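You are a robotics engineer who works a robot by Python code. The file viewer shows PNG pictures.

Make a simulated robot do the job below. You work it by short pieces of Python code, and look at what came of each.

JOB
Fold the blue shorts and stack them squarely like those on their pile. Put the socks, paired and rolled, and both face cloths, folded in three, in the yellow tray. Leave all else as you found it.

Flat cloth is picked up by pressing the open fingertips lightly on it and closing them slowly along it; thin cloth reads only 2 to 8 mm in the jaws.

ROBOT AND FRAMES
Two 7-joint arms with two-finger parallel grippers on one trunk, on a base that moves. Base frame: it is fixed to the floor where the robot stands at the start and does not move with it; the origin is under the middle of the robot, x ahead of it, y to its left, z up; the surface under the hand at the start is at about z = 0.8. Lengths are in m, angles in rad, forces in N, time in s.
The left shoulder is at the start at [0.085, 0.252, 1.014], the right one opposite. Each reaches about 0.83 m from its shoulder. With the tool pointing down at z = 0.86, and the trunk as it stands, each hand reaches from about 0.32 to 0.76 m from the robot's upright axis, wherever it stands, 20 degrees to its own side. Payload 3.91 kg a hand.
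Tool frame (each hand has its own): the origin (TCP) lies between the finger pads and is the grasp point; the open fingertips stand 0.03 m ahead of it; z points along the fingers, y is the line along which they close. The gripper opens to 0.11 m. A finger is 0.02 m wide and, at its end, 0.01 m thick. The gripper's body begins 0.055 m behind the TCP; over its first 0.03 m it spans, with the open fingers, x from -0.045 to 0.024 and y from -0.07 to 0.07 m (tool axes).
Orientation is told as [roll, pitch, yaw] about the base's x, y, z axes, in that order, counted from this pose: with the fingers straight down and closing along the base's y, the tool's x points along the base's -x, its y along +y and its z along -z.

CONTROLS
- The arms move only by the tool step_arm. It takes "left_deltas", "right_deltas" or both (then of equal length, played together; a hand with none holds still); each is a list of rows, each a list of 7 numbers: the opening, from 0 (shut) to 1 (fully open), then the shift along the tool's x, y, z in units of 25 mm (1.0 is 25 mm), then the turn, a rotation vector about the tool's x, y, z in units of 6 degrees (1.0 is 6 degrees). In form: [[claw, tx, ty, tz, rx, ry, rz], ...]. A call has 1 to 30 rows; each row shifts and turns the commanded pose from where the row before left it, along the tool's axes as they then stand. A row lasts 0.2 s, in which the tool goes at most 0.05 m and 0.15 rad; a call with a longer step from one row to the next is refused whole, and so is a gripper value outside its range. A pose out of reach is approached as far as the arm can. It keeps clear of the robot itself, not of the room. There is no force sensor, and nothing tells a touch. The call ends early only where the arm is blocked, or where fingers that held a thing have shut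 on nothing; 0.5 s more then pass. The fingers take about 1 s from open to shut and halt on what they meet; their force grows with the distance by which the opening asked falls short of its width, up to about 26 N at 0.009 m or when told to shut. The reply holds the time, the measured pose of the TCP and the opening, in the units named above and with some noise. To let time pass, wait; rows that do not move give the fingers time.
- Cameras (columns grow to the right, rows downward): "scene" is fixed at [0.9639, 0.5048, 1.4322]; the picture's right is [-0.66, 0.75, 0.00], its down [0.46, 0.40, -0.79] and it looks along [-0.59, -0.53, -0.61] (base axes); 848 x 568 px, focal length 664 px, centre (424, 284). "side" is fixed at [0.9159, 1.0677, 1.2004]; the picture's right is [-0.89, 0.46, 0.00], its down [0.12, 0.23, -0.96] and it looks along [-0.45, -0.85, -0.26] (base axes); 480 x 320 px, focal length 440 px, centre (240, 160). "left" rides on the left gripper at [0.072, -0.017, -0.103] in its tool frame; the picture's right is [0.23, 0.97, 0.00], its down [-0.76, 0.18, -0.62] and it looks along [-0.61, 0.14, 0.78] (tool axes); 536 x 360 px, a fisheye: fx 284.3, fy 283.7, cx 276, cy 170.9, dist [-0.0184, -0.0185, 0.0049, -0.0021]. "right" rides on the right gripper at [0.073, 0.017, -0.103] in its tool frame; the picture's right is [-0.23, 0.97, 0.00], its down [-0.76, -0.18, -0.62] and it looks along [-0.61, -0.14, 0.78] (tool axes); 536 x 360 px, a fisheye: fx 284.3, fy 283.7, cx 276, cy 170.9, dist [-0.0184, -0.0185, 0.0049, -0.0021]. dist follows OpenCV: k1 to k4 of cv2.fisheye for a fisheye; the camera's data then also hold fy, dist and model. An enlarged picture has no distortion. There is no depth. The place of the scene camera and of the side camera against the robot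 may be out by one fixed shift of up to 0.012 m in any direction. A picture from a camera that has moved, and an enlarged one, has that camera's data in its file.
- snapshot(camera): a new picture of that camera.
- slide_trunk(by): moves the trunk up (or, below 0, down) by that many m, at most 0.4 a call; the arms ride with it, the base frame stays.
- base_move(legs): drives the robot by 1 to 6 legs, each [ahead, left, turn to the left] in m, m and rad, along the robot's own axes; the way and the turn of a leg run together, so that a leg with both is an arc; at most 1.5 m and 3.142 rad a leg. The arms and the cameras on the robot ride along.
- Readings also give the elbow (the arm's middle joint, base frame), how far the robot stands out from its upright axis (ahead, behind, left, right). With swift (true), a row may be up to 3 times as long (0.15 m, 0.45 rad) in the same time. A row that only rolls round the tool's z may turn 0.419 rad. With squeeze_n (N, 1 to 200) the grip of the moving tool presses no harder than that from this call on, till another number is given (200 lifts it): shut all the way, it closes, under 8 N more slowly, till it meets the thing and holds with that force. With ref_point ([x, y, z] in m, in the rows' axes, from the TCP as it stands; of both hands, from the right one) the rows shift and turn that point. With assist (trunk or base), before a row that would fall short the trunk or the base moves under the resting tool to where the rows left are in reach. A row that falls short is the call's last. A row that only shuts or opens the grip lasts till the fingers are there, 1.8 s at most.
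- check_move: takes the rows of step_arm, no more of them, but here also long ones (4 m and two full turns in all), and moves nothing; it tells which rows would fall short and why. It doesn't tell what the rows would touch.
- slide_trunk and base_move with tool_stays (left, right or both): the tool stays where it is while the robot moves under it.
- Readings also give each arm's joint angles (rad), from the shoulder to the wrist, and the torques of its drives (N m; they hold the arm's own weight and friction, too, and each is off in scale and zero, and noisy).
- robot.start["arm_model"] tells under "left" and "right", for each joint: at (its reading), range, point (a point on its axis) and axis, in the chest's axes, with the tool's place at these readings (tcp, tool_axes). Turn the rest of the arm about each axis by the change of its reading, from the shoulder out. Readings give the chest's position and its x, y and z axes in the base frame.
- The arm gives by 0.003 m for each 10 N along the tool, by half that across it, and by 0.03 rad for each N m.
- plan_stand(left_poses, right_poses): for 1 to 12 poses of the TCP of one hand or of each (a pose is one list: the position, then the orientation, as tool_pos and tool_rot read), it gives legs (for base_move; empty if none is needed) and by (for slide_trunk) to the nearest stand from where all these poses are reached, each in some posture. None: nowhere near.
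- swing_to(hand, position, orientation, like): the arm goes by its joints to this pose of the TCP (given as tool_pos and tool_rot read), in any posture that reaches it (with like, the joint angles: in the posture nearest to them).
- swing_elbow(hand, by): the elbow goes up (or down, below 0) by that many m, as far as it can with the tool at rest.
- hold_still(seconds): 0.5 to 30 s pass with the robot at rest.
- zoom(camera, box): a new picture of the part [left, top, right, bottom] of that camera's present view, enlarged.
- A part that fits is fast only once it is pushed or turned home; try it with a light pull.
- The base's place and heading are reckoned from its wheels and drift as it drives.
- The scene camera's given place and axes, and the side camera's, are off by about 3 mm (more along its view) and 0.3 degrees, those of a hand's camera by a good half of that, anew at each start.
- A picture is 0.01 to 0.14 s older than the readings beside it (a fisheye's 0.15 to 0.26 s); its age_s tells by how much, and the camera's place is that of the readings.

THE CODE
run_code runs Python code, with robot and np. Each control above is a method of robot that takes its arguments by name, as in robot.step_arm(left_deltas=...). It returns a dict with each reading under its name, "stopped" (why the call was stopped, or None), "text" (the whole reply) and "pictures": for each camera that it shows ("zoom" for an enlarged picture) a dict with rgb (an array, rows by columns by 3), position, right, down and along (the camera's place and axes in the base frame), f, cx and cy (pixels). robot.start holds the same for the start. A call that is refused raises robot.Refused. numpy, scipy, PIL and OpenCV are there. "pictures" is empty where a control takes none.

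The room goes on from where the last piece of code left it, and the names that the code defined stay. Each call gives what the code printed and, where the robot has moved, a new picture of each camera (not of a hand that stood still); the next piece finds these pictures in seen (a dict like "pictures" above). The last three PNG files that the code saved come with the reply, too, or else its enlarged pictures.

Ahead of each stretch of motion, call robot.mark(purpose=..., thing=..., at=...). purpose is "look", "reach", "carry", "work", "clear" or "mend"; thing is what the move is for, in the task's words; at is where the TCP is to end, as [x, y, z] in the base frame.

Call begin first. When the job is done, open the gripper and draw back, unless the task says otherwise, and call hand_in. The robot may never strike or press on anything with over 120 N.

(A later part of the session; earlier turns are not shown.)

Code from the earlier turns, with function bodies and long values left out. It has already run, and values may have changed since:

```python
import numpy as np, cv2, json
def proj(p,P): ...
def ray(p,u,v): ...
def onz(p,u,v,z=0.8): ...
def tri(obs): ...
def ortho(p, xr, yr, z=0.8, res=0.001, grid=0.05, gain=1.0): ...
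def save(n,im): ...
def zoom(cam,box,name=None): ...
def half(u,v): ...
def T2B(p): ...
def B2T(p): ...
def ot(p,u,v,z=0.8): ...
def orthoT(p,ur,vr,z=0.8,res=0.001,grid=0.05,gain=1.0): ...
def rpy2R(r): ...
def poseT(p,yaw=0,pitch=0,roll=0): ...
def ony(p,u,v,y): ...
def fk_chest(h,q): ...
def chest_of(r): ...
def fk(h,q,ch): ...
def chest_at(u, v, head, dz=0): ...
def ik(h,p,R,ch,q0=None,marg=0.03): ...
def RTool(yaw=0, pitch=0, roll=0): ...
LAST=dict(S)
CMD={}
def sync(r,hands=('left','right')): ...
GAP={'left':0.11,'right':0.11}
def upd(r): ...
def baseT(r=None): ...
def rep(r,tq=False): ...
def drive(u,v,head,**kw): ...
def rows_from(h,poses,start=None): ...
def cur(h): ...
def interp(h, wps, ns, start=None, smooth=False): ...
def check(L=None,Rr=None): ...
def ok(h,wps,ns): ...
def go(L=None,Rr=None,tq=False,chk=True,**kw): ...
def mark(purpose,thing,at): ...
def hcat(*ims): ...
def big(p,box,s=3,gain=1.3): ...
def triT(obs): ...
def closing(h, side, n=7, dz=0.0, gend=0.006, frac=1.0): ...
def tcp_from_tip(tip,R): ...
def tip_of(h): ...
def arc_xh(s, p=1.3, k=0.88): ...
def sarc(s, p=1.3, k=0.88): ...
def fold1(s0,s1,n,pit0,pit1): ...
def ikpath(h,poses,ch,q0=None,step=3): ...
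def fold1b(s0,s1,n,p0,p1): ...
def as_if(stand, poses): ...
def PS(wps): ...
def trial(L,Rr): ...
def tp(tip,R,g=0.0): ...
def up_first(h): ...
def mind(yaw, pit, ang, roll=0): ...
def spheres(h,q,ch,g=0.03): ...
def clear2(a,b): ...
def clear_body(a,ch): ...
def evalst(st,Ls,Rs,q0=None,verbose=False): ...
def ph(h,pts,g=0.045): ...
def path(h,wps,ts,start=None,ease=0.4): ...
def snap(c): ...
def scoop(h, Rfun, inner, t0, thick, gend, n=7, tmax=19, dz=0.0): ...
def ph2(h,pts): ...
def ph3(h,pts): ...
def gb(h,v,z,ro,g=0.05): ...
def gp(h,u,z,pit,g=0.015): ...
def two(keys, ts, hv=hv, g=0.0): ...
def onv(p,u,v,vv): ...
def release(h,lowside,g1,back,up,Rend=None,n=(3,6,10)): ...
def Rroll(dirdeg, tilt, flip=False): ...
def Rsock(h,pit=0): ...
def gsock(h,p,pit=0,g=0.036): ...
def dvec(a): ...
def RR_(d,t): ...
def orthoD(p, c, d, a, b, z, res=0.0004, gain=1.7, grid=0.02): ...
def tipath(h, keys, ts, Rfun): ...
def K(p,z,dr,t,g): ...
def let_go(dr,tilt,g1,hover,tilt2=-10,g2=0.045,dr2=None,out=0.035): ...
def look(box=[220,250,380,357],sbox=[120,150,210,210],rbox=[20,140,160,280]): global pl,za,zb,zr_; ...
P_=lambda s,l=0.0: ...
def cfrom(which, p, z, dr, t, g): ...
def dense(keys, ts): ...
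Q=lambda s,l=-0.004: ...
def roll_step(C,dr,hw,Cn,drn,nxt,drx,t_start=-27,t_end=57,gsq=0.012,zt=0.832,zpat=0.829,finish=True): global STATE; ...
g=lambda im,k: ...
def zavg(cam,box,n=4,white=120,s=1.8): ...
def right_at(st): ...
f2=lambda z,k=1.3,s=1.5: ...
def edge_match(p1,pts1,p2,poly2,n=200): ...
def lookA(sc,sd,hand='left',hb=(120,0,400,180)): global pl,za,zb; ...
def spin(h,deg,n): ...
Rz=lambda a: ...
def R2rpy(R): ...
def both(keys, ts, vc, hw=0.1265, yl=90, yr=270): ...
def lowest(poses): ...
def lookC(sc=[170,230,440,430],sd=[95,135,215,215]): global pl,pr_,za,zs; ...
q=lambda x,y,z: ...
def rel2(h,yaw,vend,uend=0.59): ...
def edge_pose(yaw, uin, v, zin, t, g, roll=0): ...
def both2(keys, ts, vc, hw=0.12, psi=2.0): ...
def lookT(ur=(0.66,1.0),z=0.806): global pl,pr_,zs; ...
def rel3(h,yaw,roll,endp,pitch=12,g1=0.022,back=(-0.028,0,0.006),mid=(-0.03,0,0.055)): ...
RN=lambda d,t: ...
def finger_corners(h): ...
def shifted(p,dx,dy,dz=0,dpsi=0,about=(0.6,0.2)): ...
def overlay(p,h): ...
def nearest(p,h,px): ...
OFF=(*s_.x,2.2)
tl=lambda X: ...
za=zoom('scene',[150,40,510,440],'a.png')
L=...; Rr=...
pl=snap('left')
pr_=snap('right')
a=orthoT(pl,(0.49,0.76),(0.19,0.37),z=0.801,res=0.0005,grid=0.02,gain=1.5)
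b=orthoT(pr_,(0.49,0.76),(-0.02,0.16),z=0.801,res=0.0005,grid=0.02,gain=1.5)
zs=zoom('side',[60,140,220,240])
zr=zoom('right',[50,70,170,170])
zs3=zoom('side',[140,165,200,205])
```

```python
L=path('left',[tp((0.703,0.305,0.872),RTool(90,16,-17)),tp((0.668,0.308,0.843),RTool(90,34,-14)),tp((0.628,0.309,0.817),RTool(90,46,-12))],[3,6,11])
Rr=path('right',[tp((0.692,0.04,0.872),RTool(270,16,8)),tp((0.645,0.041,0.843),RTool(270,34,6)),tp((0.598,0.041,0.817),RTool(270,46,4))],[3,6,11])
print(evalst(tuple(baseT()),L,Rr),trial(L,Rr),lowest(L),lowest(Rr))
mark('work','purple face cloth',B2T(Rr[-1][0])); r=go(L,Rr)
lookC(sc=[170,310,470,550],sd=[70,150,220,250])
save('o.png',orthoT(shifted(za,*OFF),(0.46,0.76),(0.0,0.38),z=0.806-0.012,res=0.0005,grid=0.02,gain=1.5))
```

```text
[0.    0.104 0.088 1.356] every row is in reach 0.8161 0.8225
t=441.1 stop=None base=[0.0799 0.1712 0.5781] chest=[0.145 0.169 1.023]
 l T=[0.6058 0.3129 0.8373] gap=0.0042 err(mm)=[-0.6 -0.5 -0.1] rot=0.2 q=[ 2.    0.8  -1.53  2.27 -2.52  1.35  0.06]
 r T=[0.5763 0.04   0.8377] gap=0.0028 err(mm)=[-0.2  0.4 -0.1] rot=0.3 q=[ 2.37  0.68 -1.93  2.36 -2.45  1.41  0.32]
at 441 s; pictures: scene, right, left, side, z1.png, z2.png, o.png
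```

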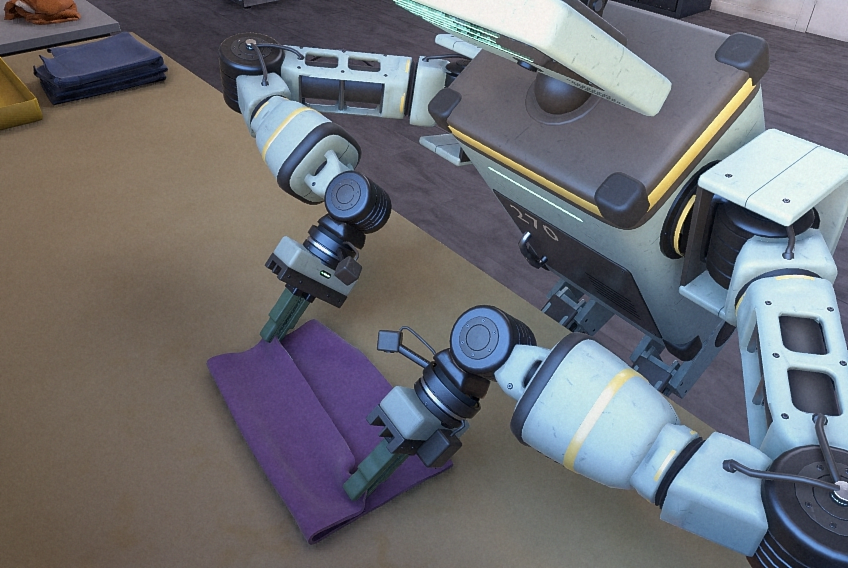

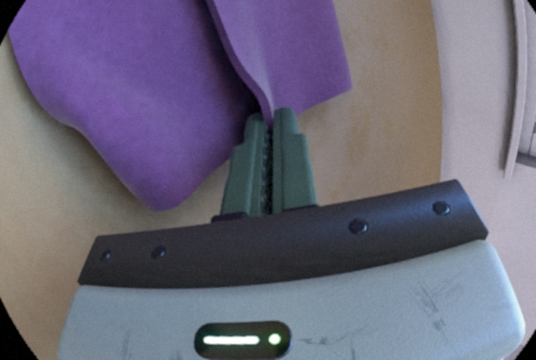

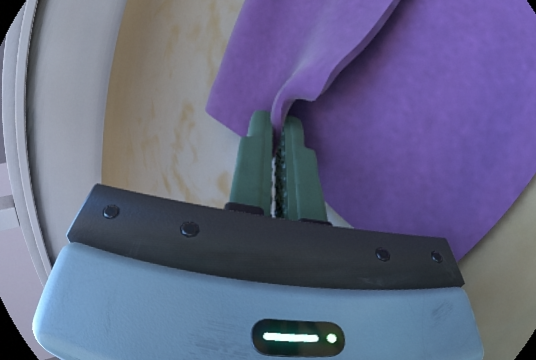

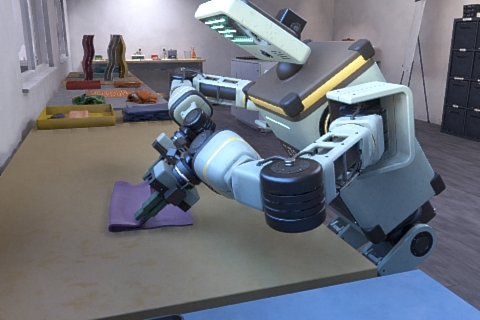

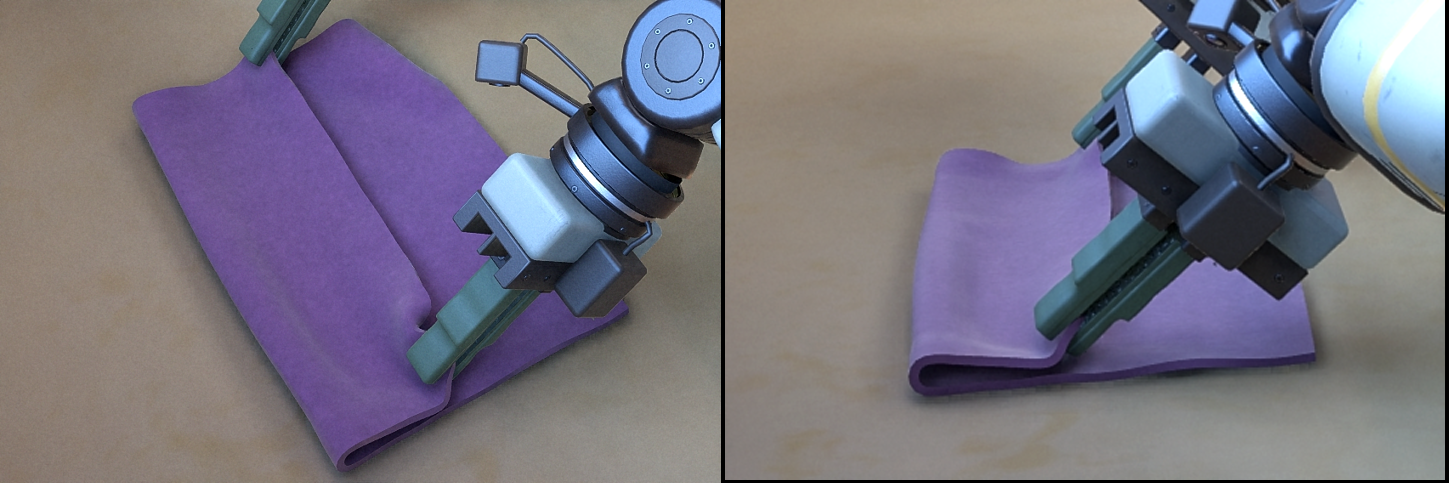

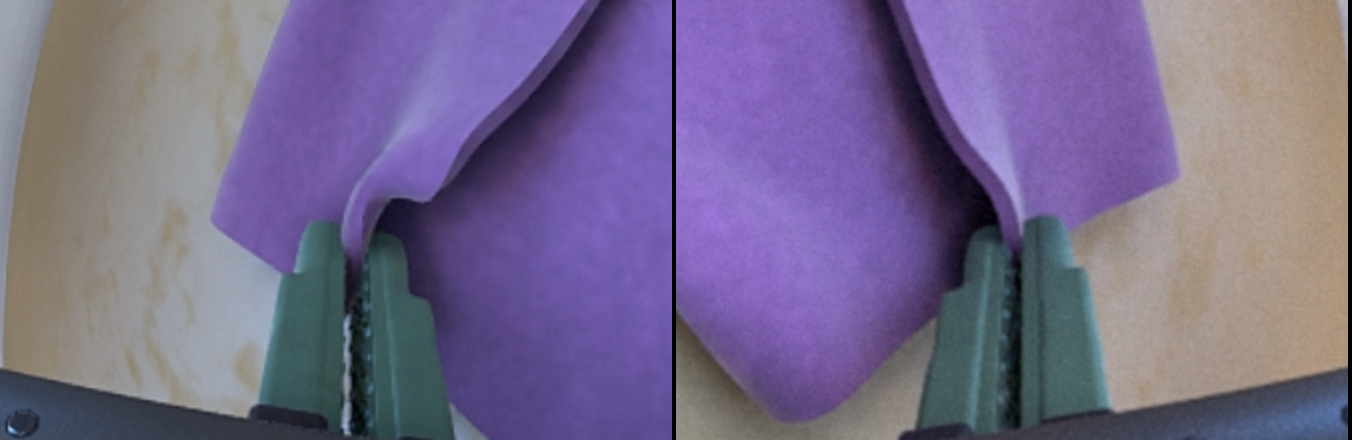

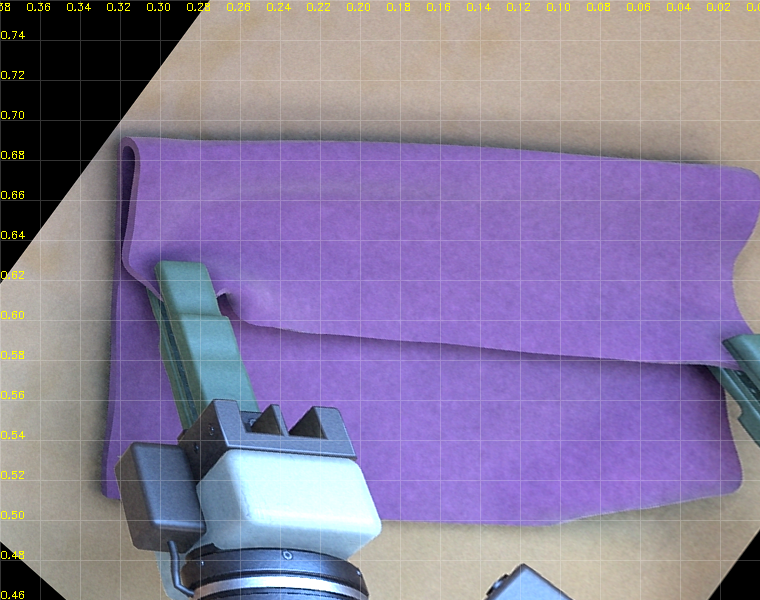

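```python
lookC([170,310,470,550],[70,150,220,250])
print(cur('left'),cur('right'),tip_of('left'),tip_of('right'),baseT(), LAST['left_finger_gap'], LAST['right_finger_gap'])
L=rel2('left',90,0.305,0.65); Rr=rel2('right',270,0.065,0.65)
print(lowest(L),lowest(Rr))
print(trial(L,Rr))
```

```text
(array([0.60641981, 0.31333283, 0.83738435]), array([[-0.16749929, -0.71000836,  0.68398254],
       [-0.9636995 , -0.02839582, -0.26547497],
       [ 0.20791169, -0.7036205 , -0.67947842]]), 0.0) (array([0.57641981, 0.03954629, 0.83778899]), array([[ 0.17082419,  0.675805  ,  0.71701234],
       [ 0.98282915, -0.16839164, -0.07543953],
       [ 0.06975647,  0.71758752, -0.69296622]]), 0.0) [0.628 0.309 0.817] [0.598 0.041 0.817] [0.0799 0.1712 0.5781] 0.0042 0.0028
0.8189 0.8256
every row is in reach
at 441 s; pictures: scene, side, z1.png, z2.png
```

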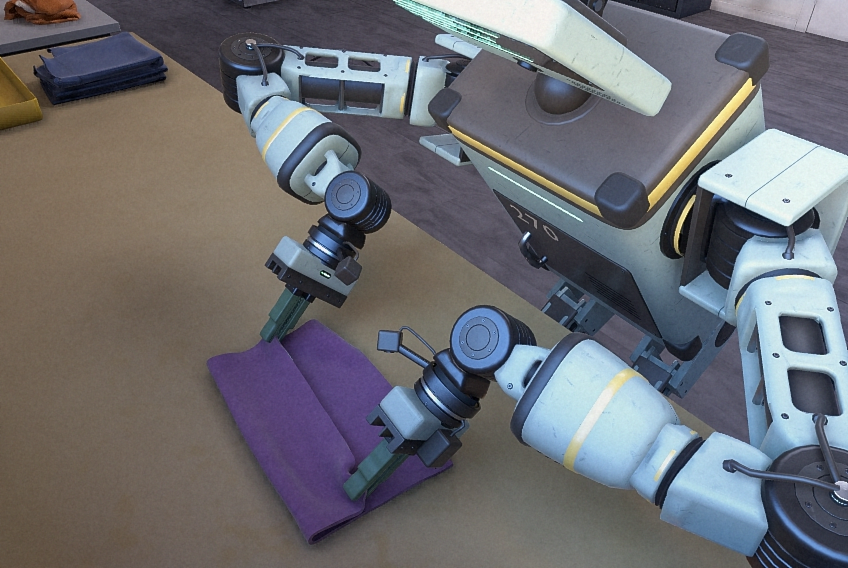

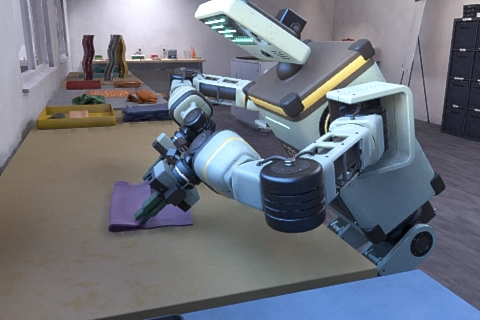

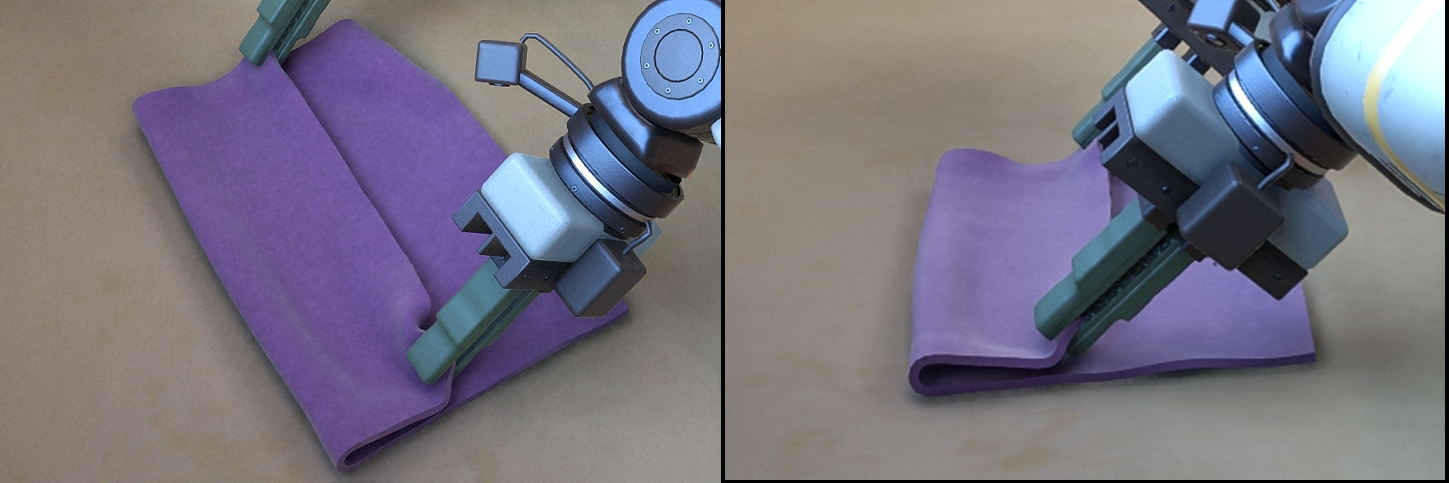

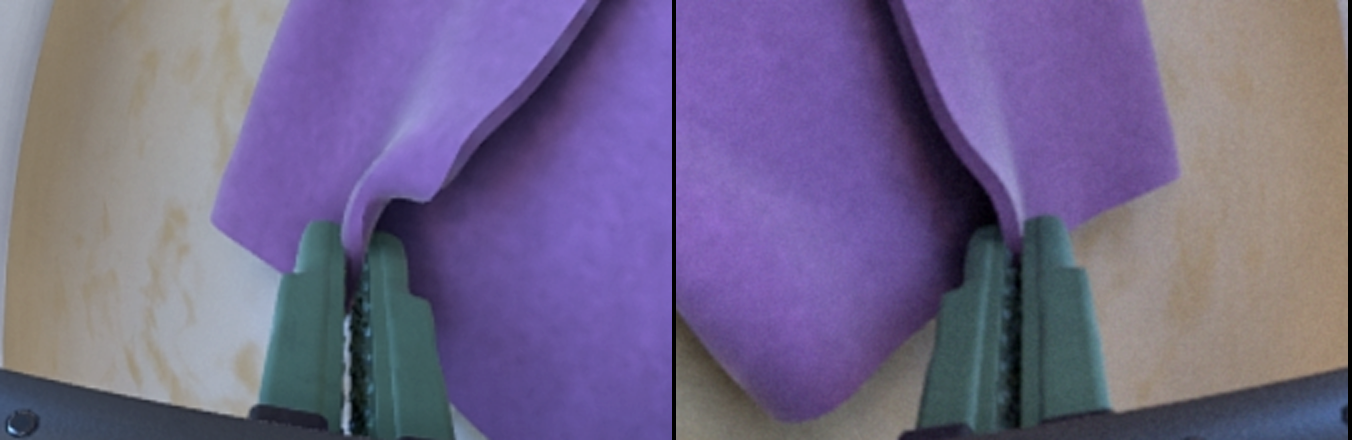

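```python
mark('clear','purple face cloth',(0.65,0.305,0.915))
L=rel2('left',90,0.305,0.65); Rr=rel2('right',270,0.065,0.65)
r=go(L,Rr)
lookC([170,310,470,550],[70,150,220,250])
a=orthoT(pl,(0.46,0.76),(0.15,0.39),z=0.806,res=0.0005,grid=0.02,gain=1.3); b=orthoT(pr_,(0.46,0.76),(-0.02,0.22),z=0.806,res=0.0005,grid=0.02,gain=1.3)
save('o.png',hcat(a,b))
```

```text
t=444.4 stop=None base=[0.0799 0.1712 0.5781] chest=[0.144 0.169 1.023]
 l T=[0.6457 0.3048 0.9161] gap=0.0465 err(mm)=[-0.1 -0.2  1.4] rot=0.3 q=[ 2.26  0.51 -1.4   1.62 -1.62  1.71 -0.48]
 r T=[0.6458 0.0656 0.9147] gap=0.0458 err(mm)=[-0.   0.6 -0. ] rot=0.2 q=[ 2.47  0.46 -1.7   1.6  -1.44  1.51 -0.43]
at 444 s; pictures: scene, right, left, side, z1.png, z2.png, o.png
```

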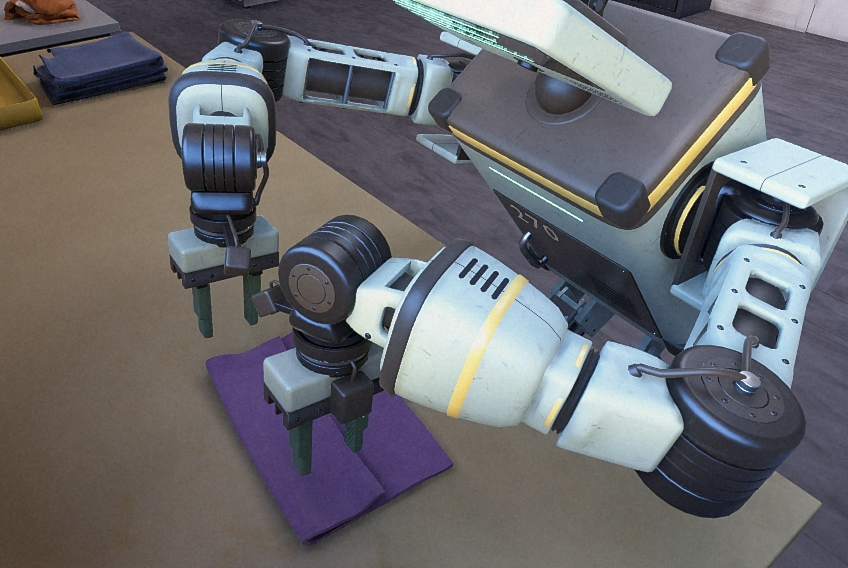

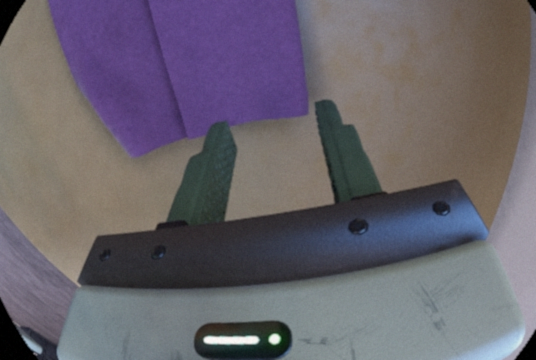

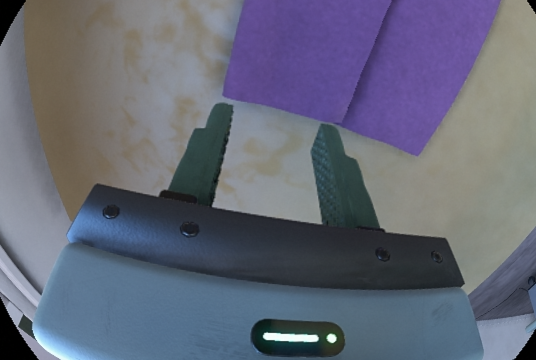

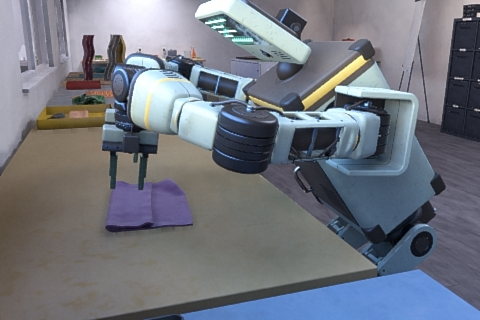

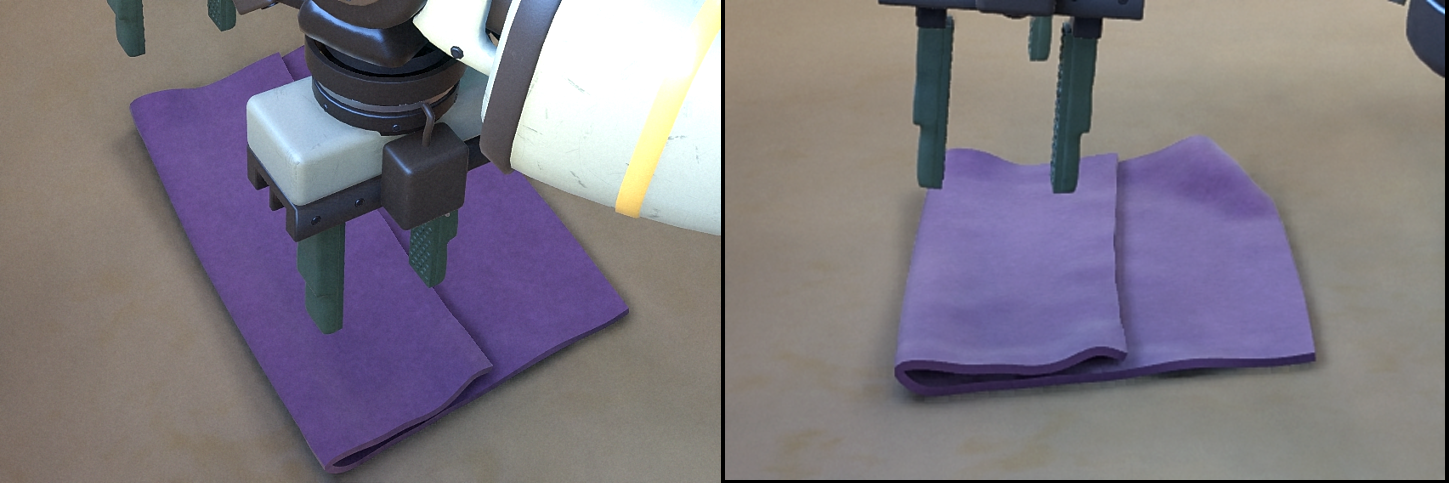

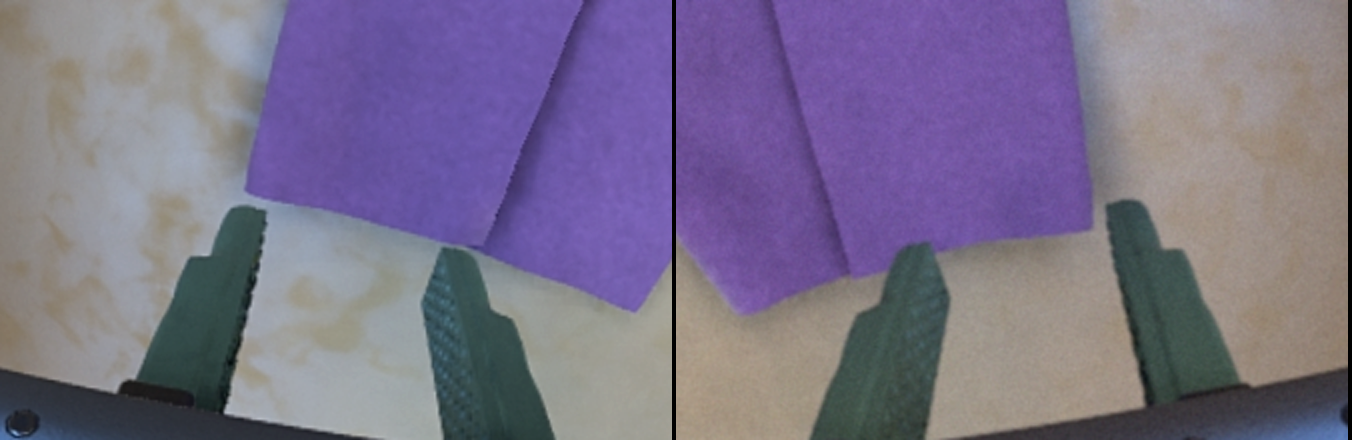

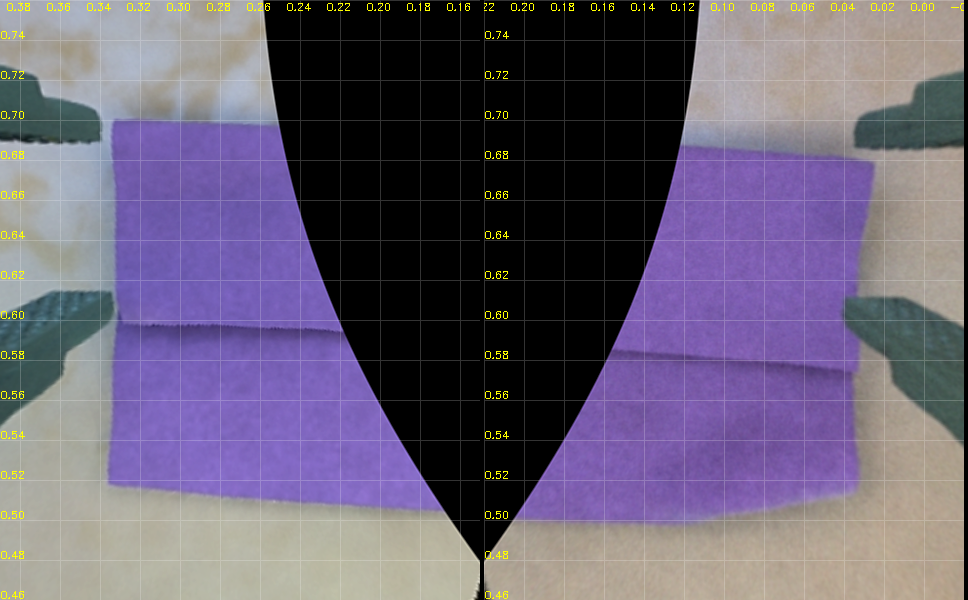

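```python
yL,yR=87,266
eL=edge_pose(yL,0.699-0.033,0.305,0.8038,9,0.043); eR=edge_pose(yR,0.681-0.033,0.065,0.8048,9,0.043)
def up(e,dz,du=0): return (e[0]+[du,0,dz],e[1],e[2])
L=path('left',[up(eL,0.03,0.002),eL],[4,8]); Rr=path('right',[up(eR,0.03,0.002),eR],[4,8])
print(trial(L,Rr), lowest(L), lowest(Rr))
sv={h:(list(CMD[h]),GAP[h]) for h in CMD}
CMD['left']=[L[-1][0],L[-1][1]];GAP['left']=0.043;CMD['right']=[Rr[-1][0],Rr[-1][1]];GAP['right']=0.043
SL=scoop('left',lambda t:RTool(yL,-t,0),(-1,0,0),9,0.008,0.008,n=7,tmax=16,dz=-0.001)
SR=scoop('right',lambda t:RTool(yR,-t,0),(-1,0,0),9,0.008,0.008,n=7,tmax=16,dz=-0.001)
for h in sv: CMD[h]=sv[h][0]; GAP[h]=sv[h][1]
print(trial(L+SL,Rr+SR))
for s in SL: print(np.round(B2T(s[0]),4),round(s[2],4),lowest([s]))
print(B2T(eL[1][:,1]),B2T(eR[1][:,1]))
```

```text
every row is in reach 0.8731 0.8742
every row is in reach
[0.6897 0.304  0.8301] 0.038 0.8723
[0.6878 0.3041 0.8299] 0.033 0.8705
[0.686  0.3043 0.8298] 0.028 0.8683
[0.6844 0.3044 0.8295] 0.023 0.8654
[0.6829 0.3045 0.8294] 0.018 0.8624
[0.6805 0.3047 0.83  ] 0.013 0.8629
[0.6781 0.3048 0.8305] 0.0 0.8635
[0.6781 0.3048 0.8305] 0.0 0.8635
[0.6781 0.3048 0.8305] 0.0 0.8635
[-0.98633475  0.05233596  0.15622008] [ 0.98528238 -0.06975647 -0.1560534 ]
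at 444 s; pictures: scene, side
```

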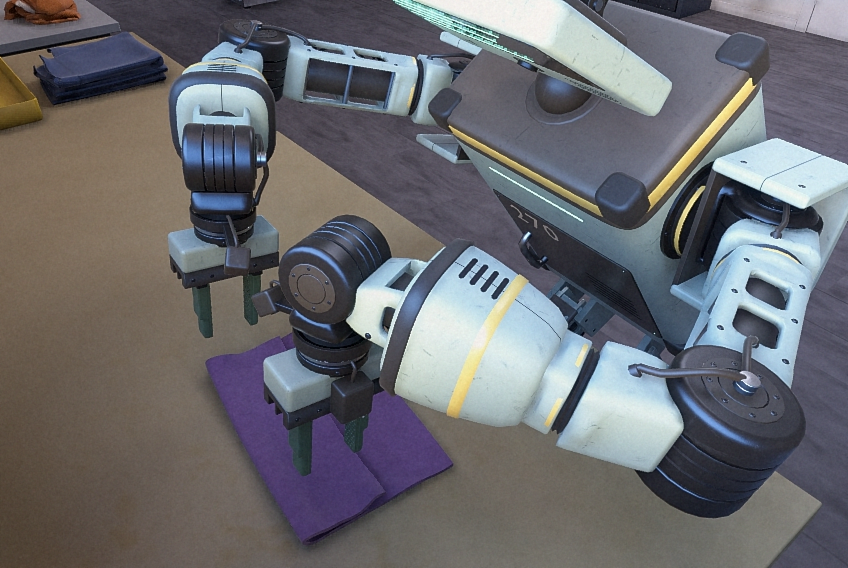

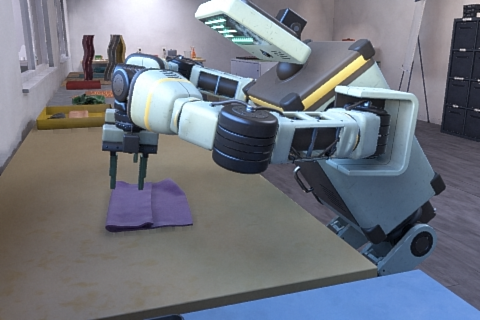

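```python
mark('reach','purple face cloth',eL[0])
r=go(L,Rr)
lookC([170,310,470,550],[70,150,220,250])
```

```text
t=446.2 stop=None base=[0.08   0.1712 0.5781] chest=[0.145 0.169 1.023]
 l T=[0.6918 0.3042 0.8308] gap=0.0434 err(mm)=[-0.1  0.3  0.7] rot=0.2 q=[ 2.13  0.31 -1.45  1.11 -1.55  1.75 -0.83]
 r T=[0.6734 0.0644 0.8323] gap=0.0427 err(mm)=[-0.5  0.9  1.2] rot=0.3 q=[ 2.28  0.33 -1.72  1.23 -1.32  1.58 -0.61]
at 446 s; pictures: scene, right, left, side, z1.png, z2.png
```

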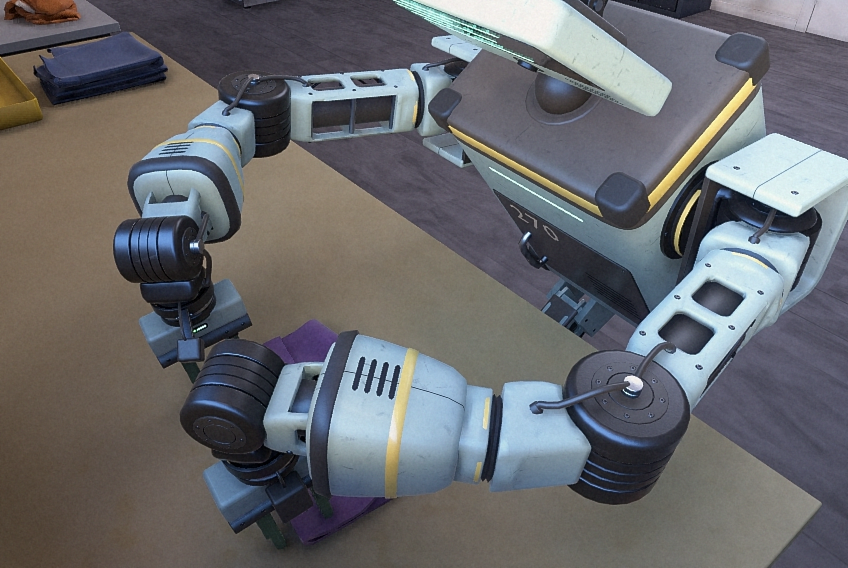

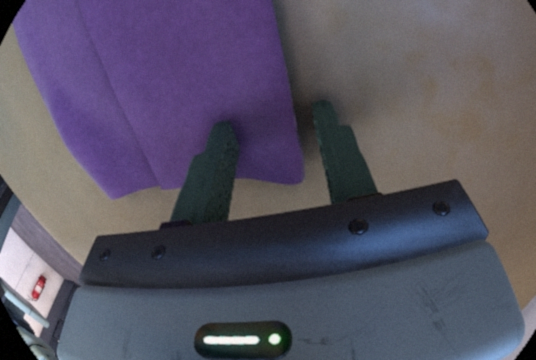

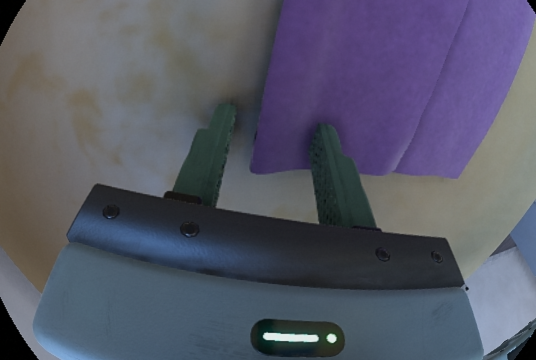

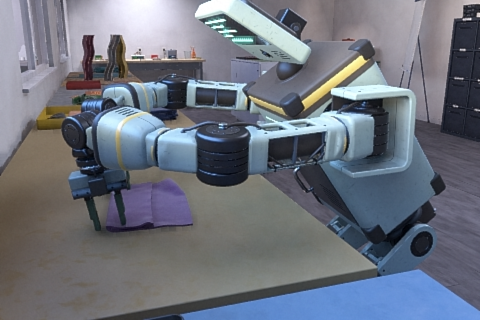

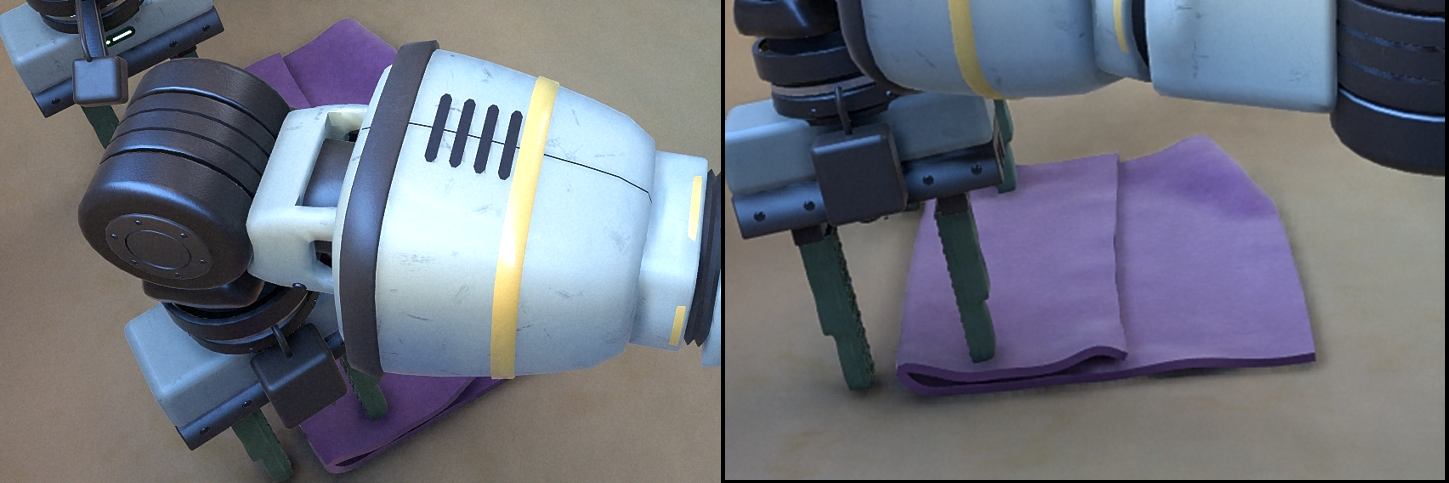

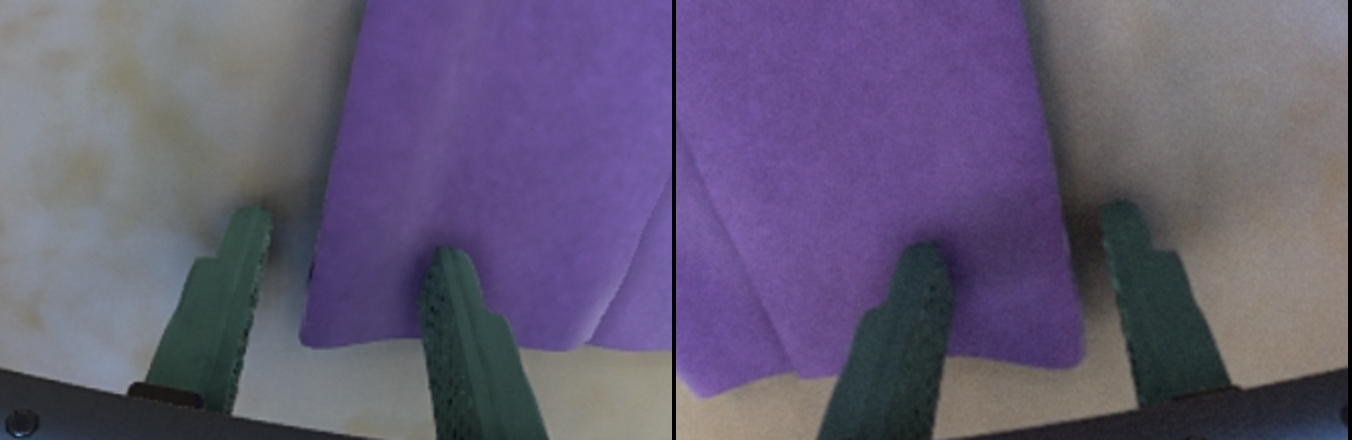

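```python
SL=scoop('left',lambda t:RTool(yL,-t,0),(-1,0,0),9,0.0078,0.008,n=7,tmax=16,dz=-0.0015)
SR=scoop('right',lambda t:RTool(yR,-t,0),(-1,0,0),9,0.0078,0.008,n=7,tmax=16,dz=-0.001)
mark('reach','purple face cloth',B2T(SL[-1][0]))
r=go(SL,SR)
lookC([170,310,470,550],[70,150,220,250])
```

```text
t=448.3 stop=None base=[0.0799 0.1712 0.5781] chest=[0.145 0.169 1.023]
 l T=[0.6777 0.3049 0.8314] gap=0.0109 err(mm)=[-0.4  0.1  1.4] rot=0.1 q=[ 2.12  0.29 -1.44  1.05 -1.48  1.84 -0.84]
 r T=[0.66   0.0654 0.8325] gap=0.0115 err(mm)=[-0.2  0.7  1. ] rot=0.5 q=[ 2.28  0.3  -1.74  1.17 -1.22  1.66 -0.63]
at 448 s; pictures: scene, right, left, side, z1.png, z2.png
```

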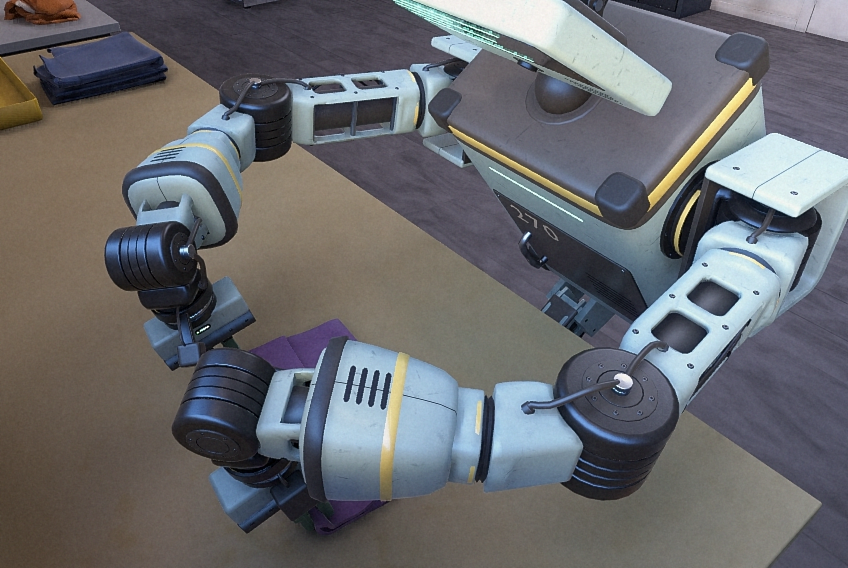

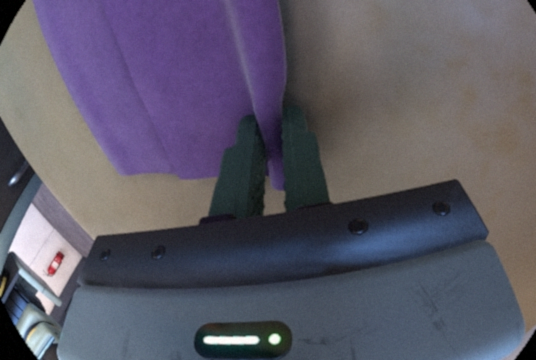

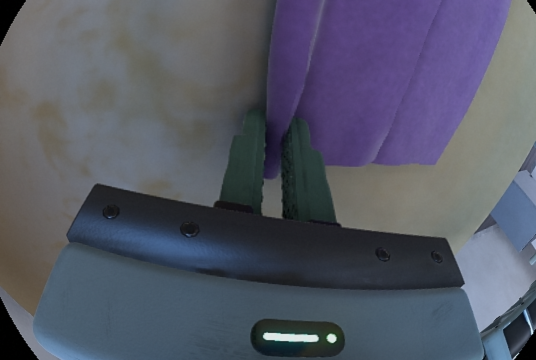

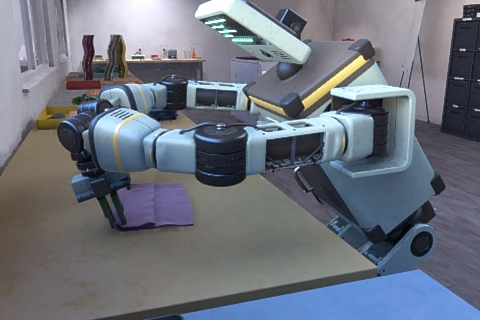

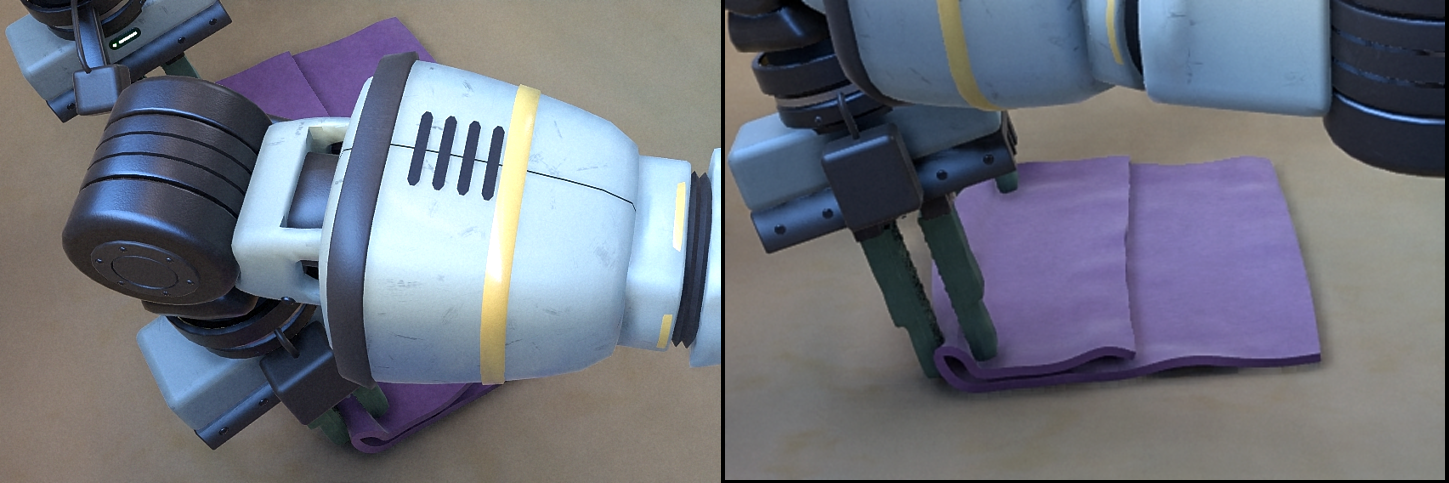

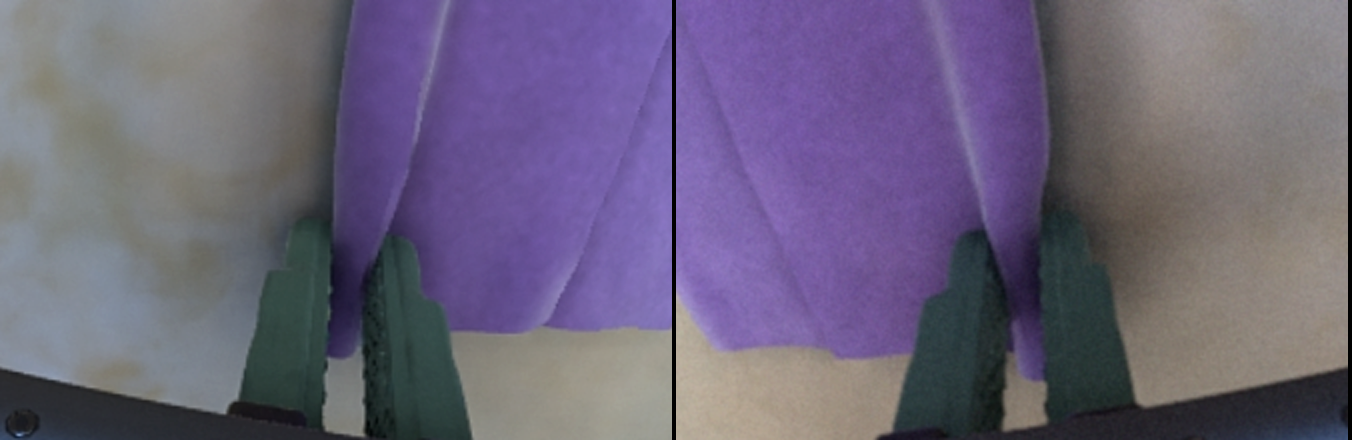

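```python
print(tip_of('left'),tip_of('right'))
L=path('left',[tp((0.662,0.305,0.85),RTool(88,-10,0),0),tp((0.650,0.305,0.95),RTool(89,0,0),0),tp((0.652,0.305,1.0),RTool(90,4,0),0),tp((0.657,0.305,1.075),RTool(90,6,0),0)],[4,9,13,19])
Rr=path('right',[tp((0.648,0.065,0.85),RTool(267,-10,0),0),tp((0.646,0.065,0.95),RTool(269,0,0),0),tp((0.652,0.065,1.0),RTool(270,4,0),0),tp((0.659,0.065,1.075),RTool(270,6,0),0)],[4,9,13,19])
mark('carry','purple face cloth',B2T(L[-1][0]))
r=go(L,Rr)
lookC([100,230,500,550],[60,90,240,240])
```

```text
[0.66983978 0.30479066 0.80119896] [0.65183568 0.06472097 0.80270014]
t=452.3 stop=None base=[0.0799 0.1712 0.5781] chest=[0.145 0.169 1.023]
 l T=[0.6539 0.3047 1.1049] gap=0.0109 err(mm)=[ 0.  -0.3  0.1] rot=0.4 q=[ 2.64  0.34 -1.42  1.17 -1.35  1.94 -0.68]
 r T=[0.656  0.0654 1.1045] gap=0.0109 err(mm)=[ 0.1  0.4 -0.3] rot=0.1 q=[ 2.71  0.3  -1.56  1.16 -1.25  1.86 -0.65]
at 453 s; pictures: scene, right, left, side, z1.png, z2.png
```

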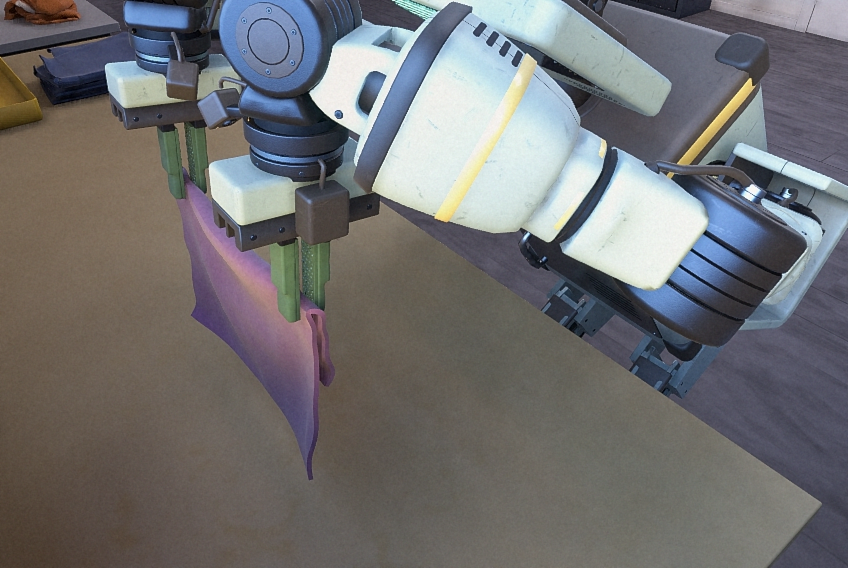

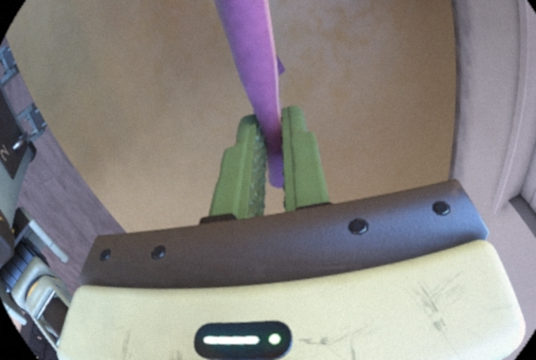

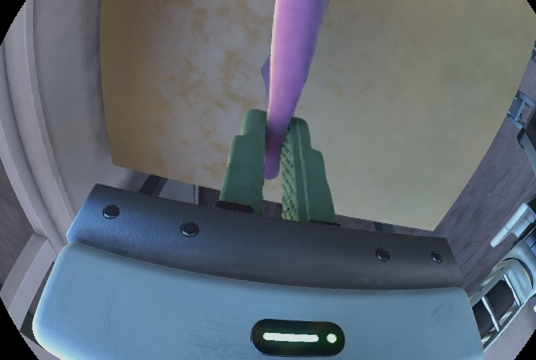

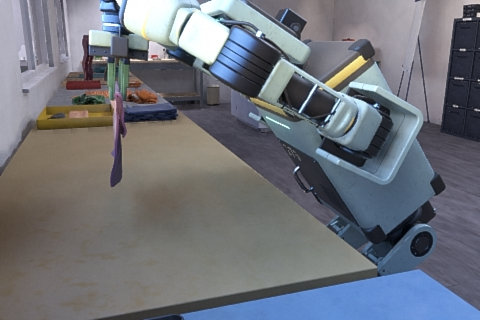

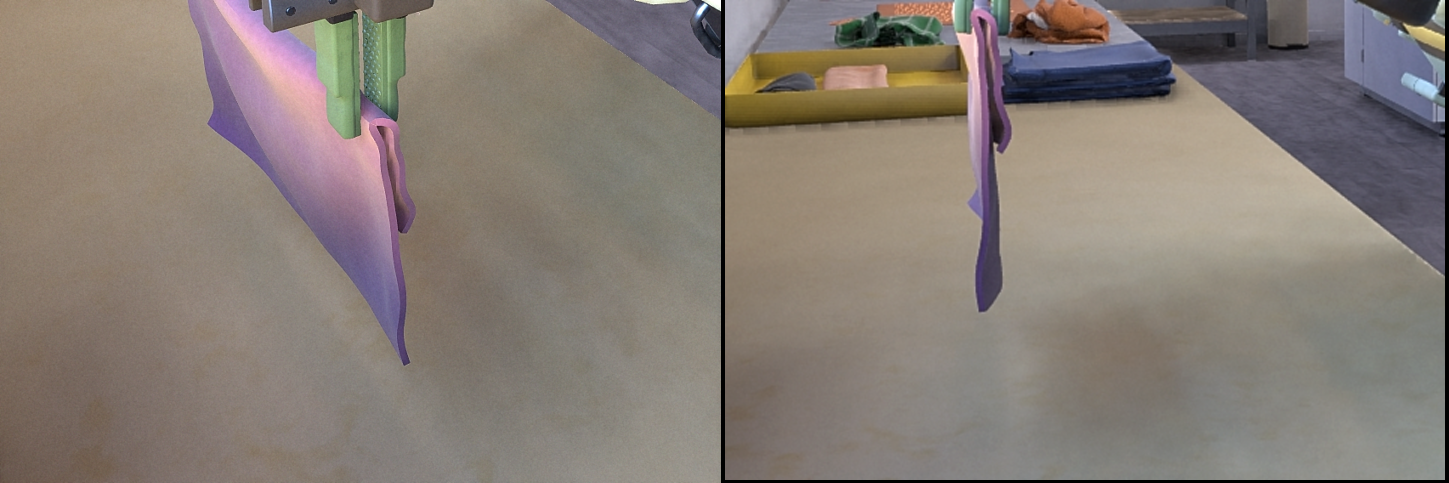

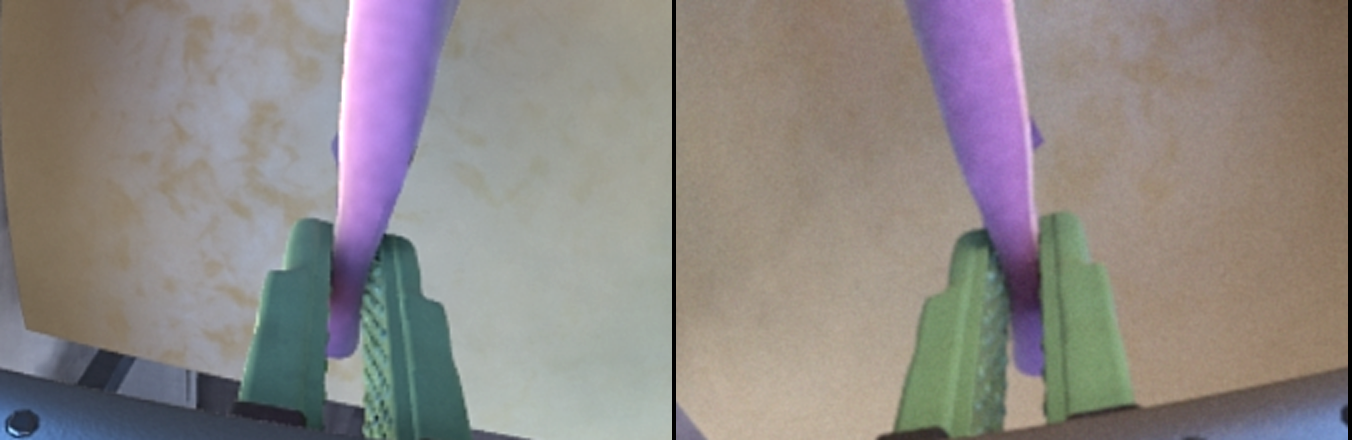

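```python
print(OFF)
za=zoom('scene',[170,150,400,500]); zs=zoom('side',[70,80,170,200])
print(za['rgb'].shape,zs['rgb'].shape)
save('z1.png',f2(za,1.1,1)); save('z2.png',f2(zs,1.1,1))
```

```text
(np.float64(-0.024799897697569167), np.float64(0.017377547789527804), np.float64(-0.01664521898383018), 2.2)
(568, 848, 3) (320, 480, 3)
at 455 s; pictures: z1.png, z2.png
```

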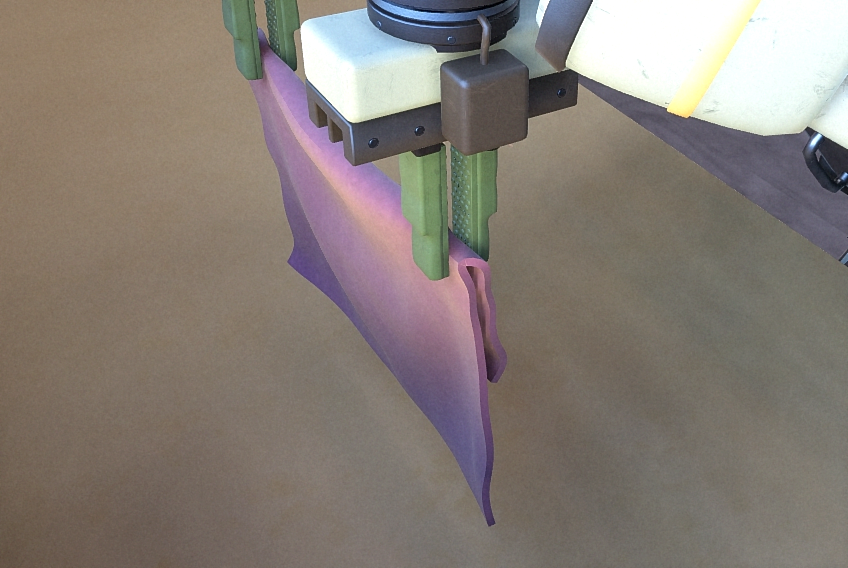

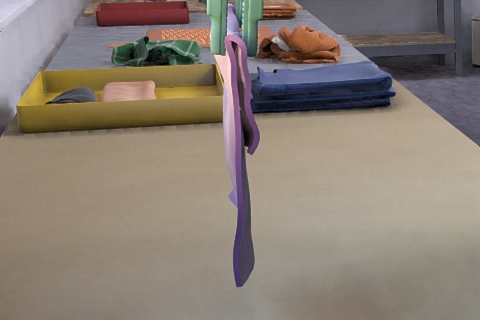

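```python
for n,a,b in [('crest',(474,261),(233,35)),('flap end',(495,381),(251,153)),('hem L',(491,525),(239,287)),('far tip',(440,278),(219,53)),('hem R',(289,262),(230,196))]:
    try: print(n,triT([(za,a),(zs,b)]))
    except Exception as e: print(n,triT([(za,*a),(zs,*b)]))
```

```text
crest (array([0.6823, 0.2998, 1.1004]), array([0.0015, 0.0015]))
flap end (array([0.6752, 0.2928, 1.0085]), array([0.0012, 0.0012]))
hem L (array([0.6919, 0.2977, 0.9027]), array([0.0011, 0.0011]))
far tip (array([0.6932, 0.2836, 1.0852]), array([0.001, 0.001]))
hem R (array([ 0.6848, -0.0037,  0.9029]), array([0.0016, 0.0016]))
at 455 s; pictures: none, as the robot has not moved
```

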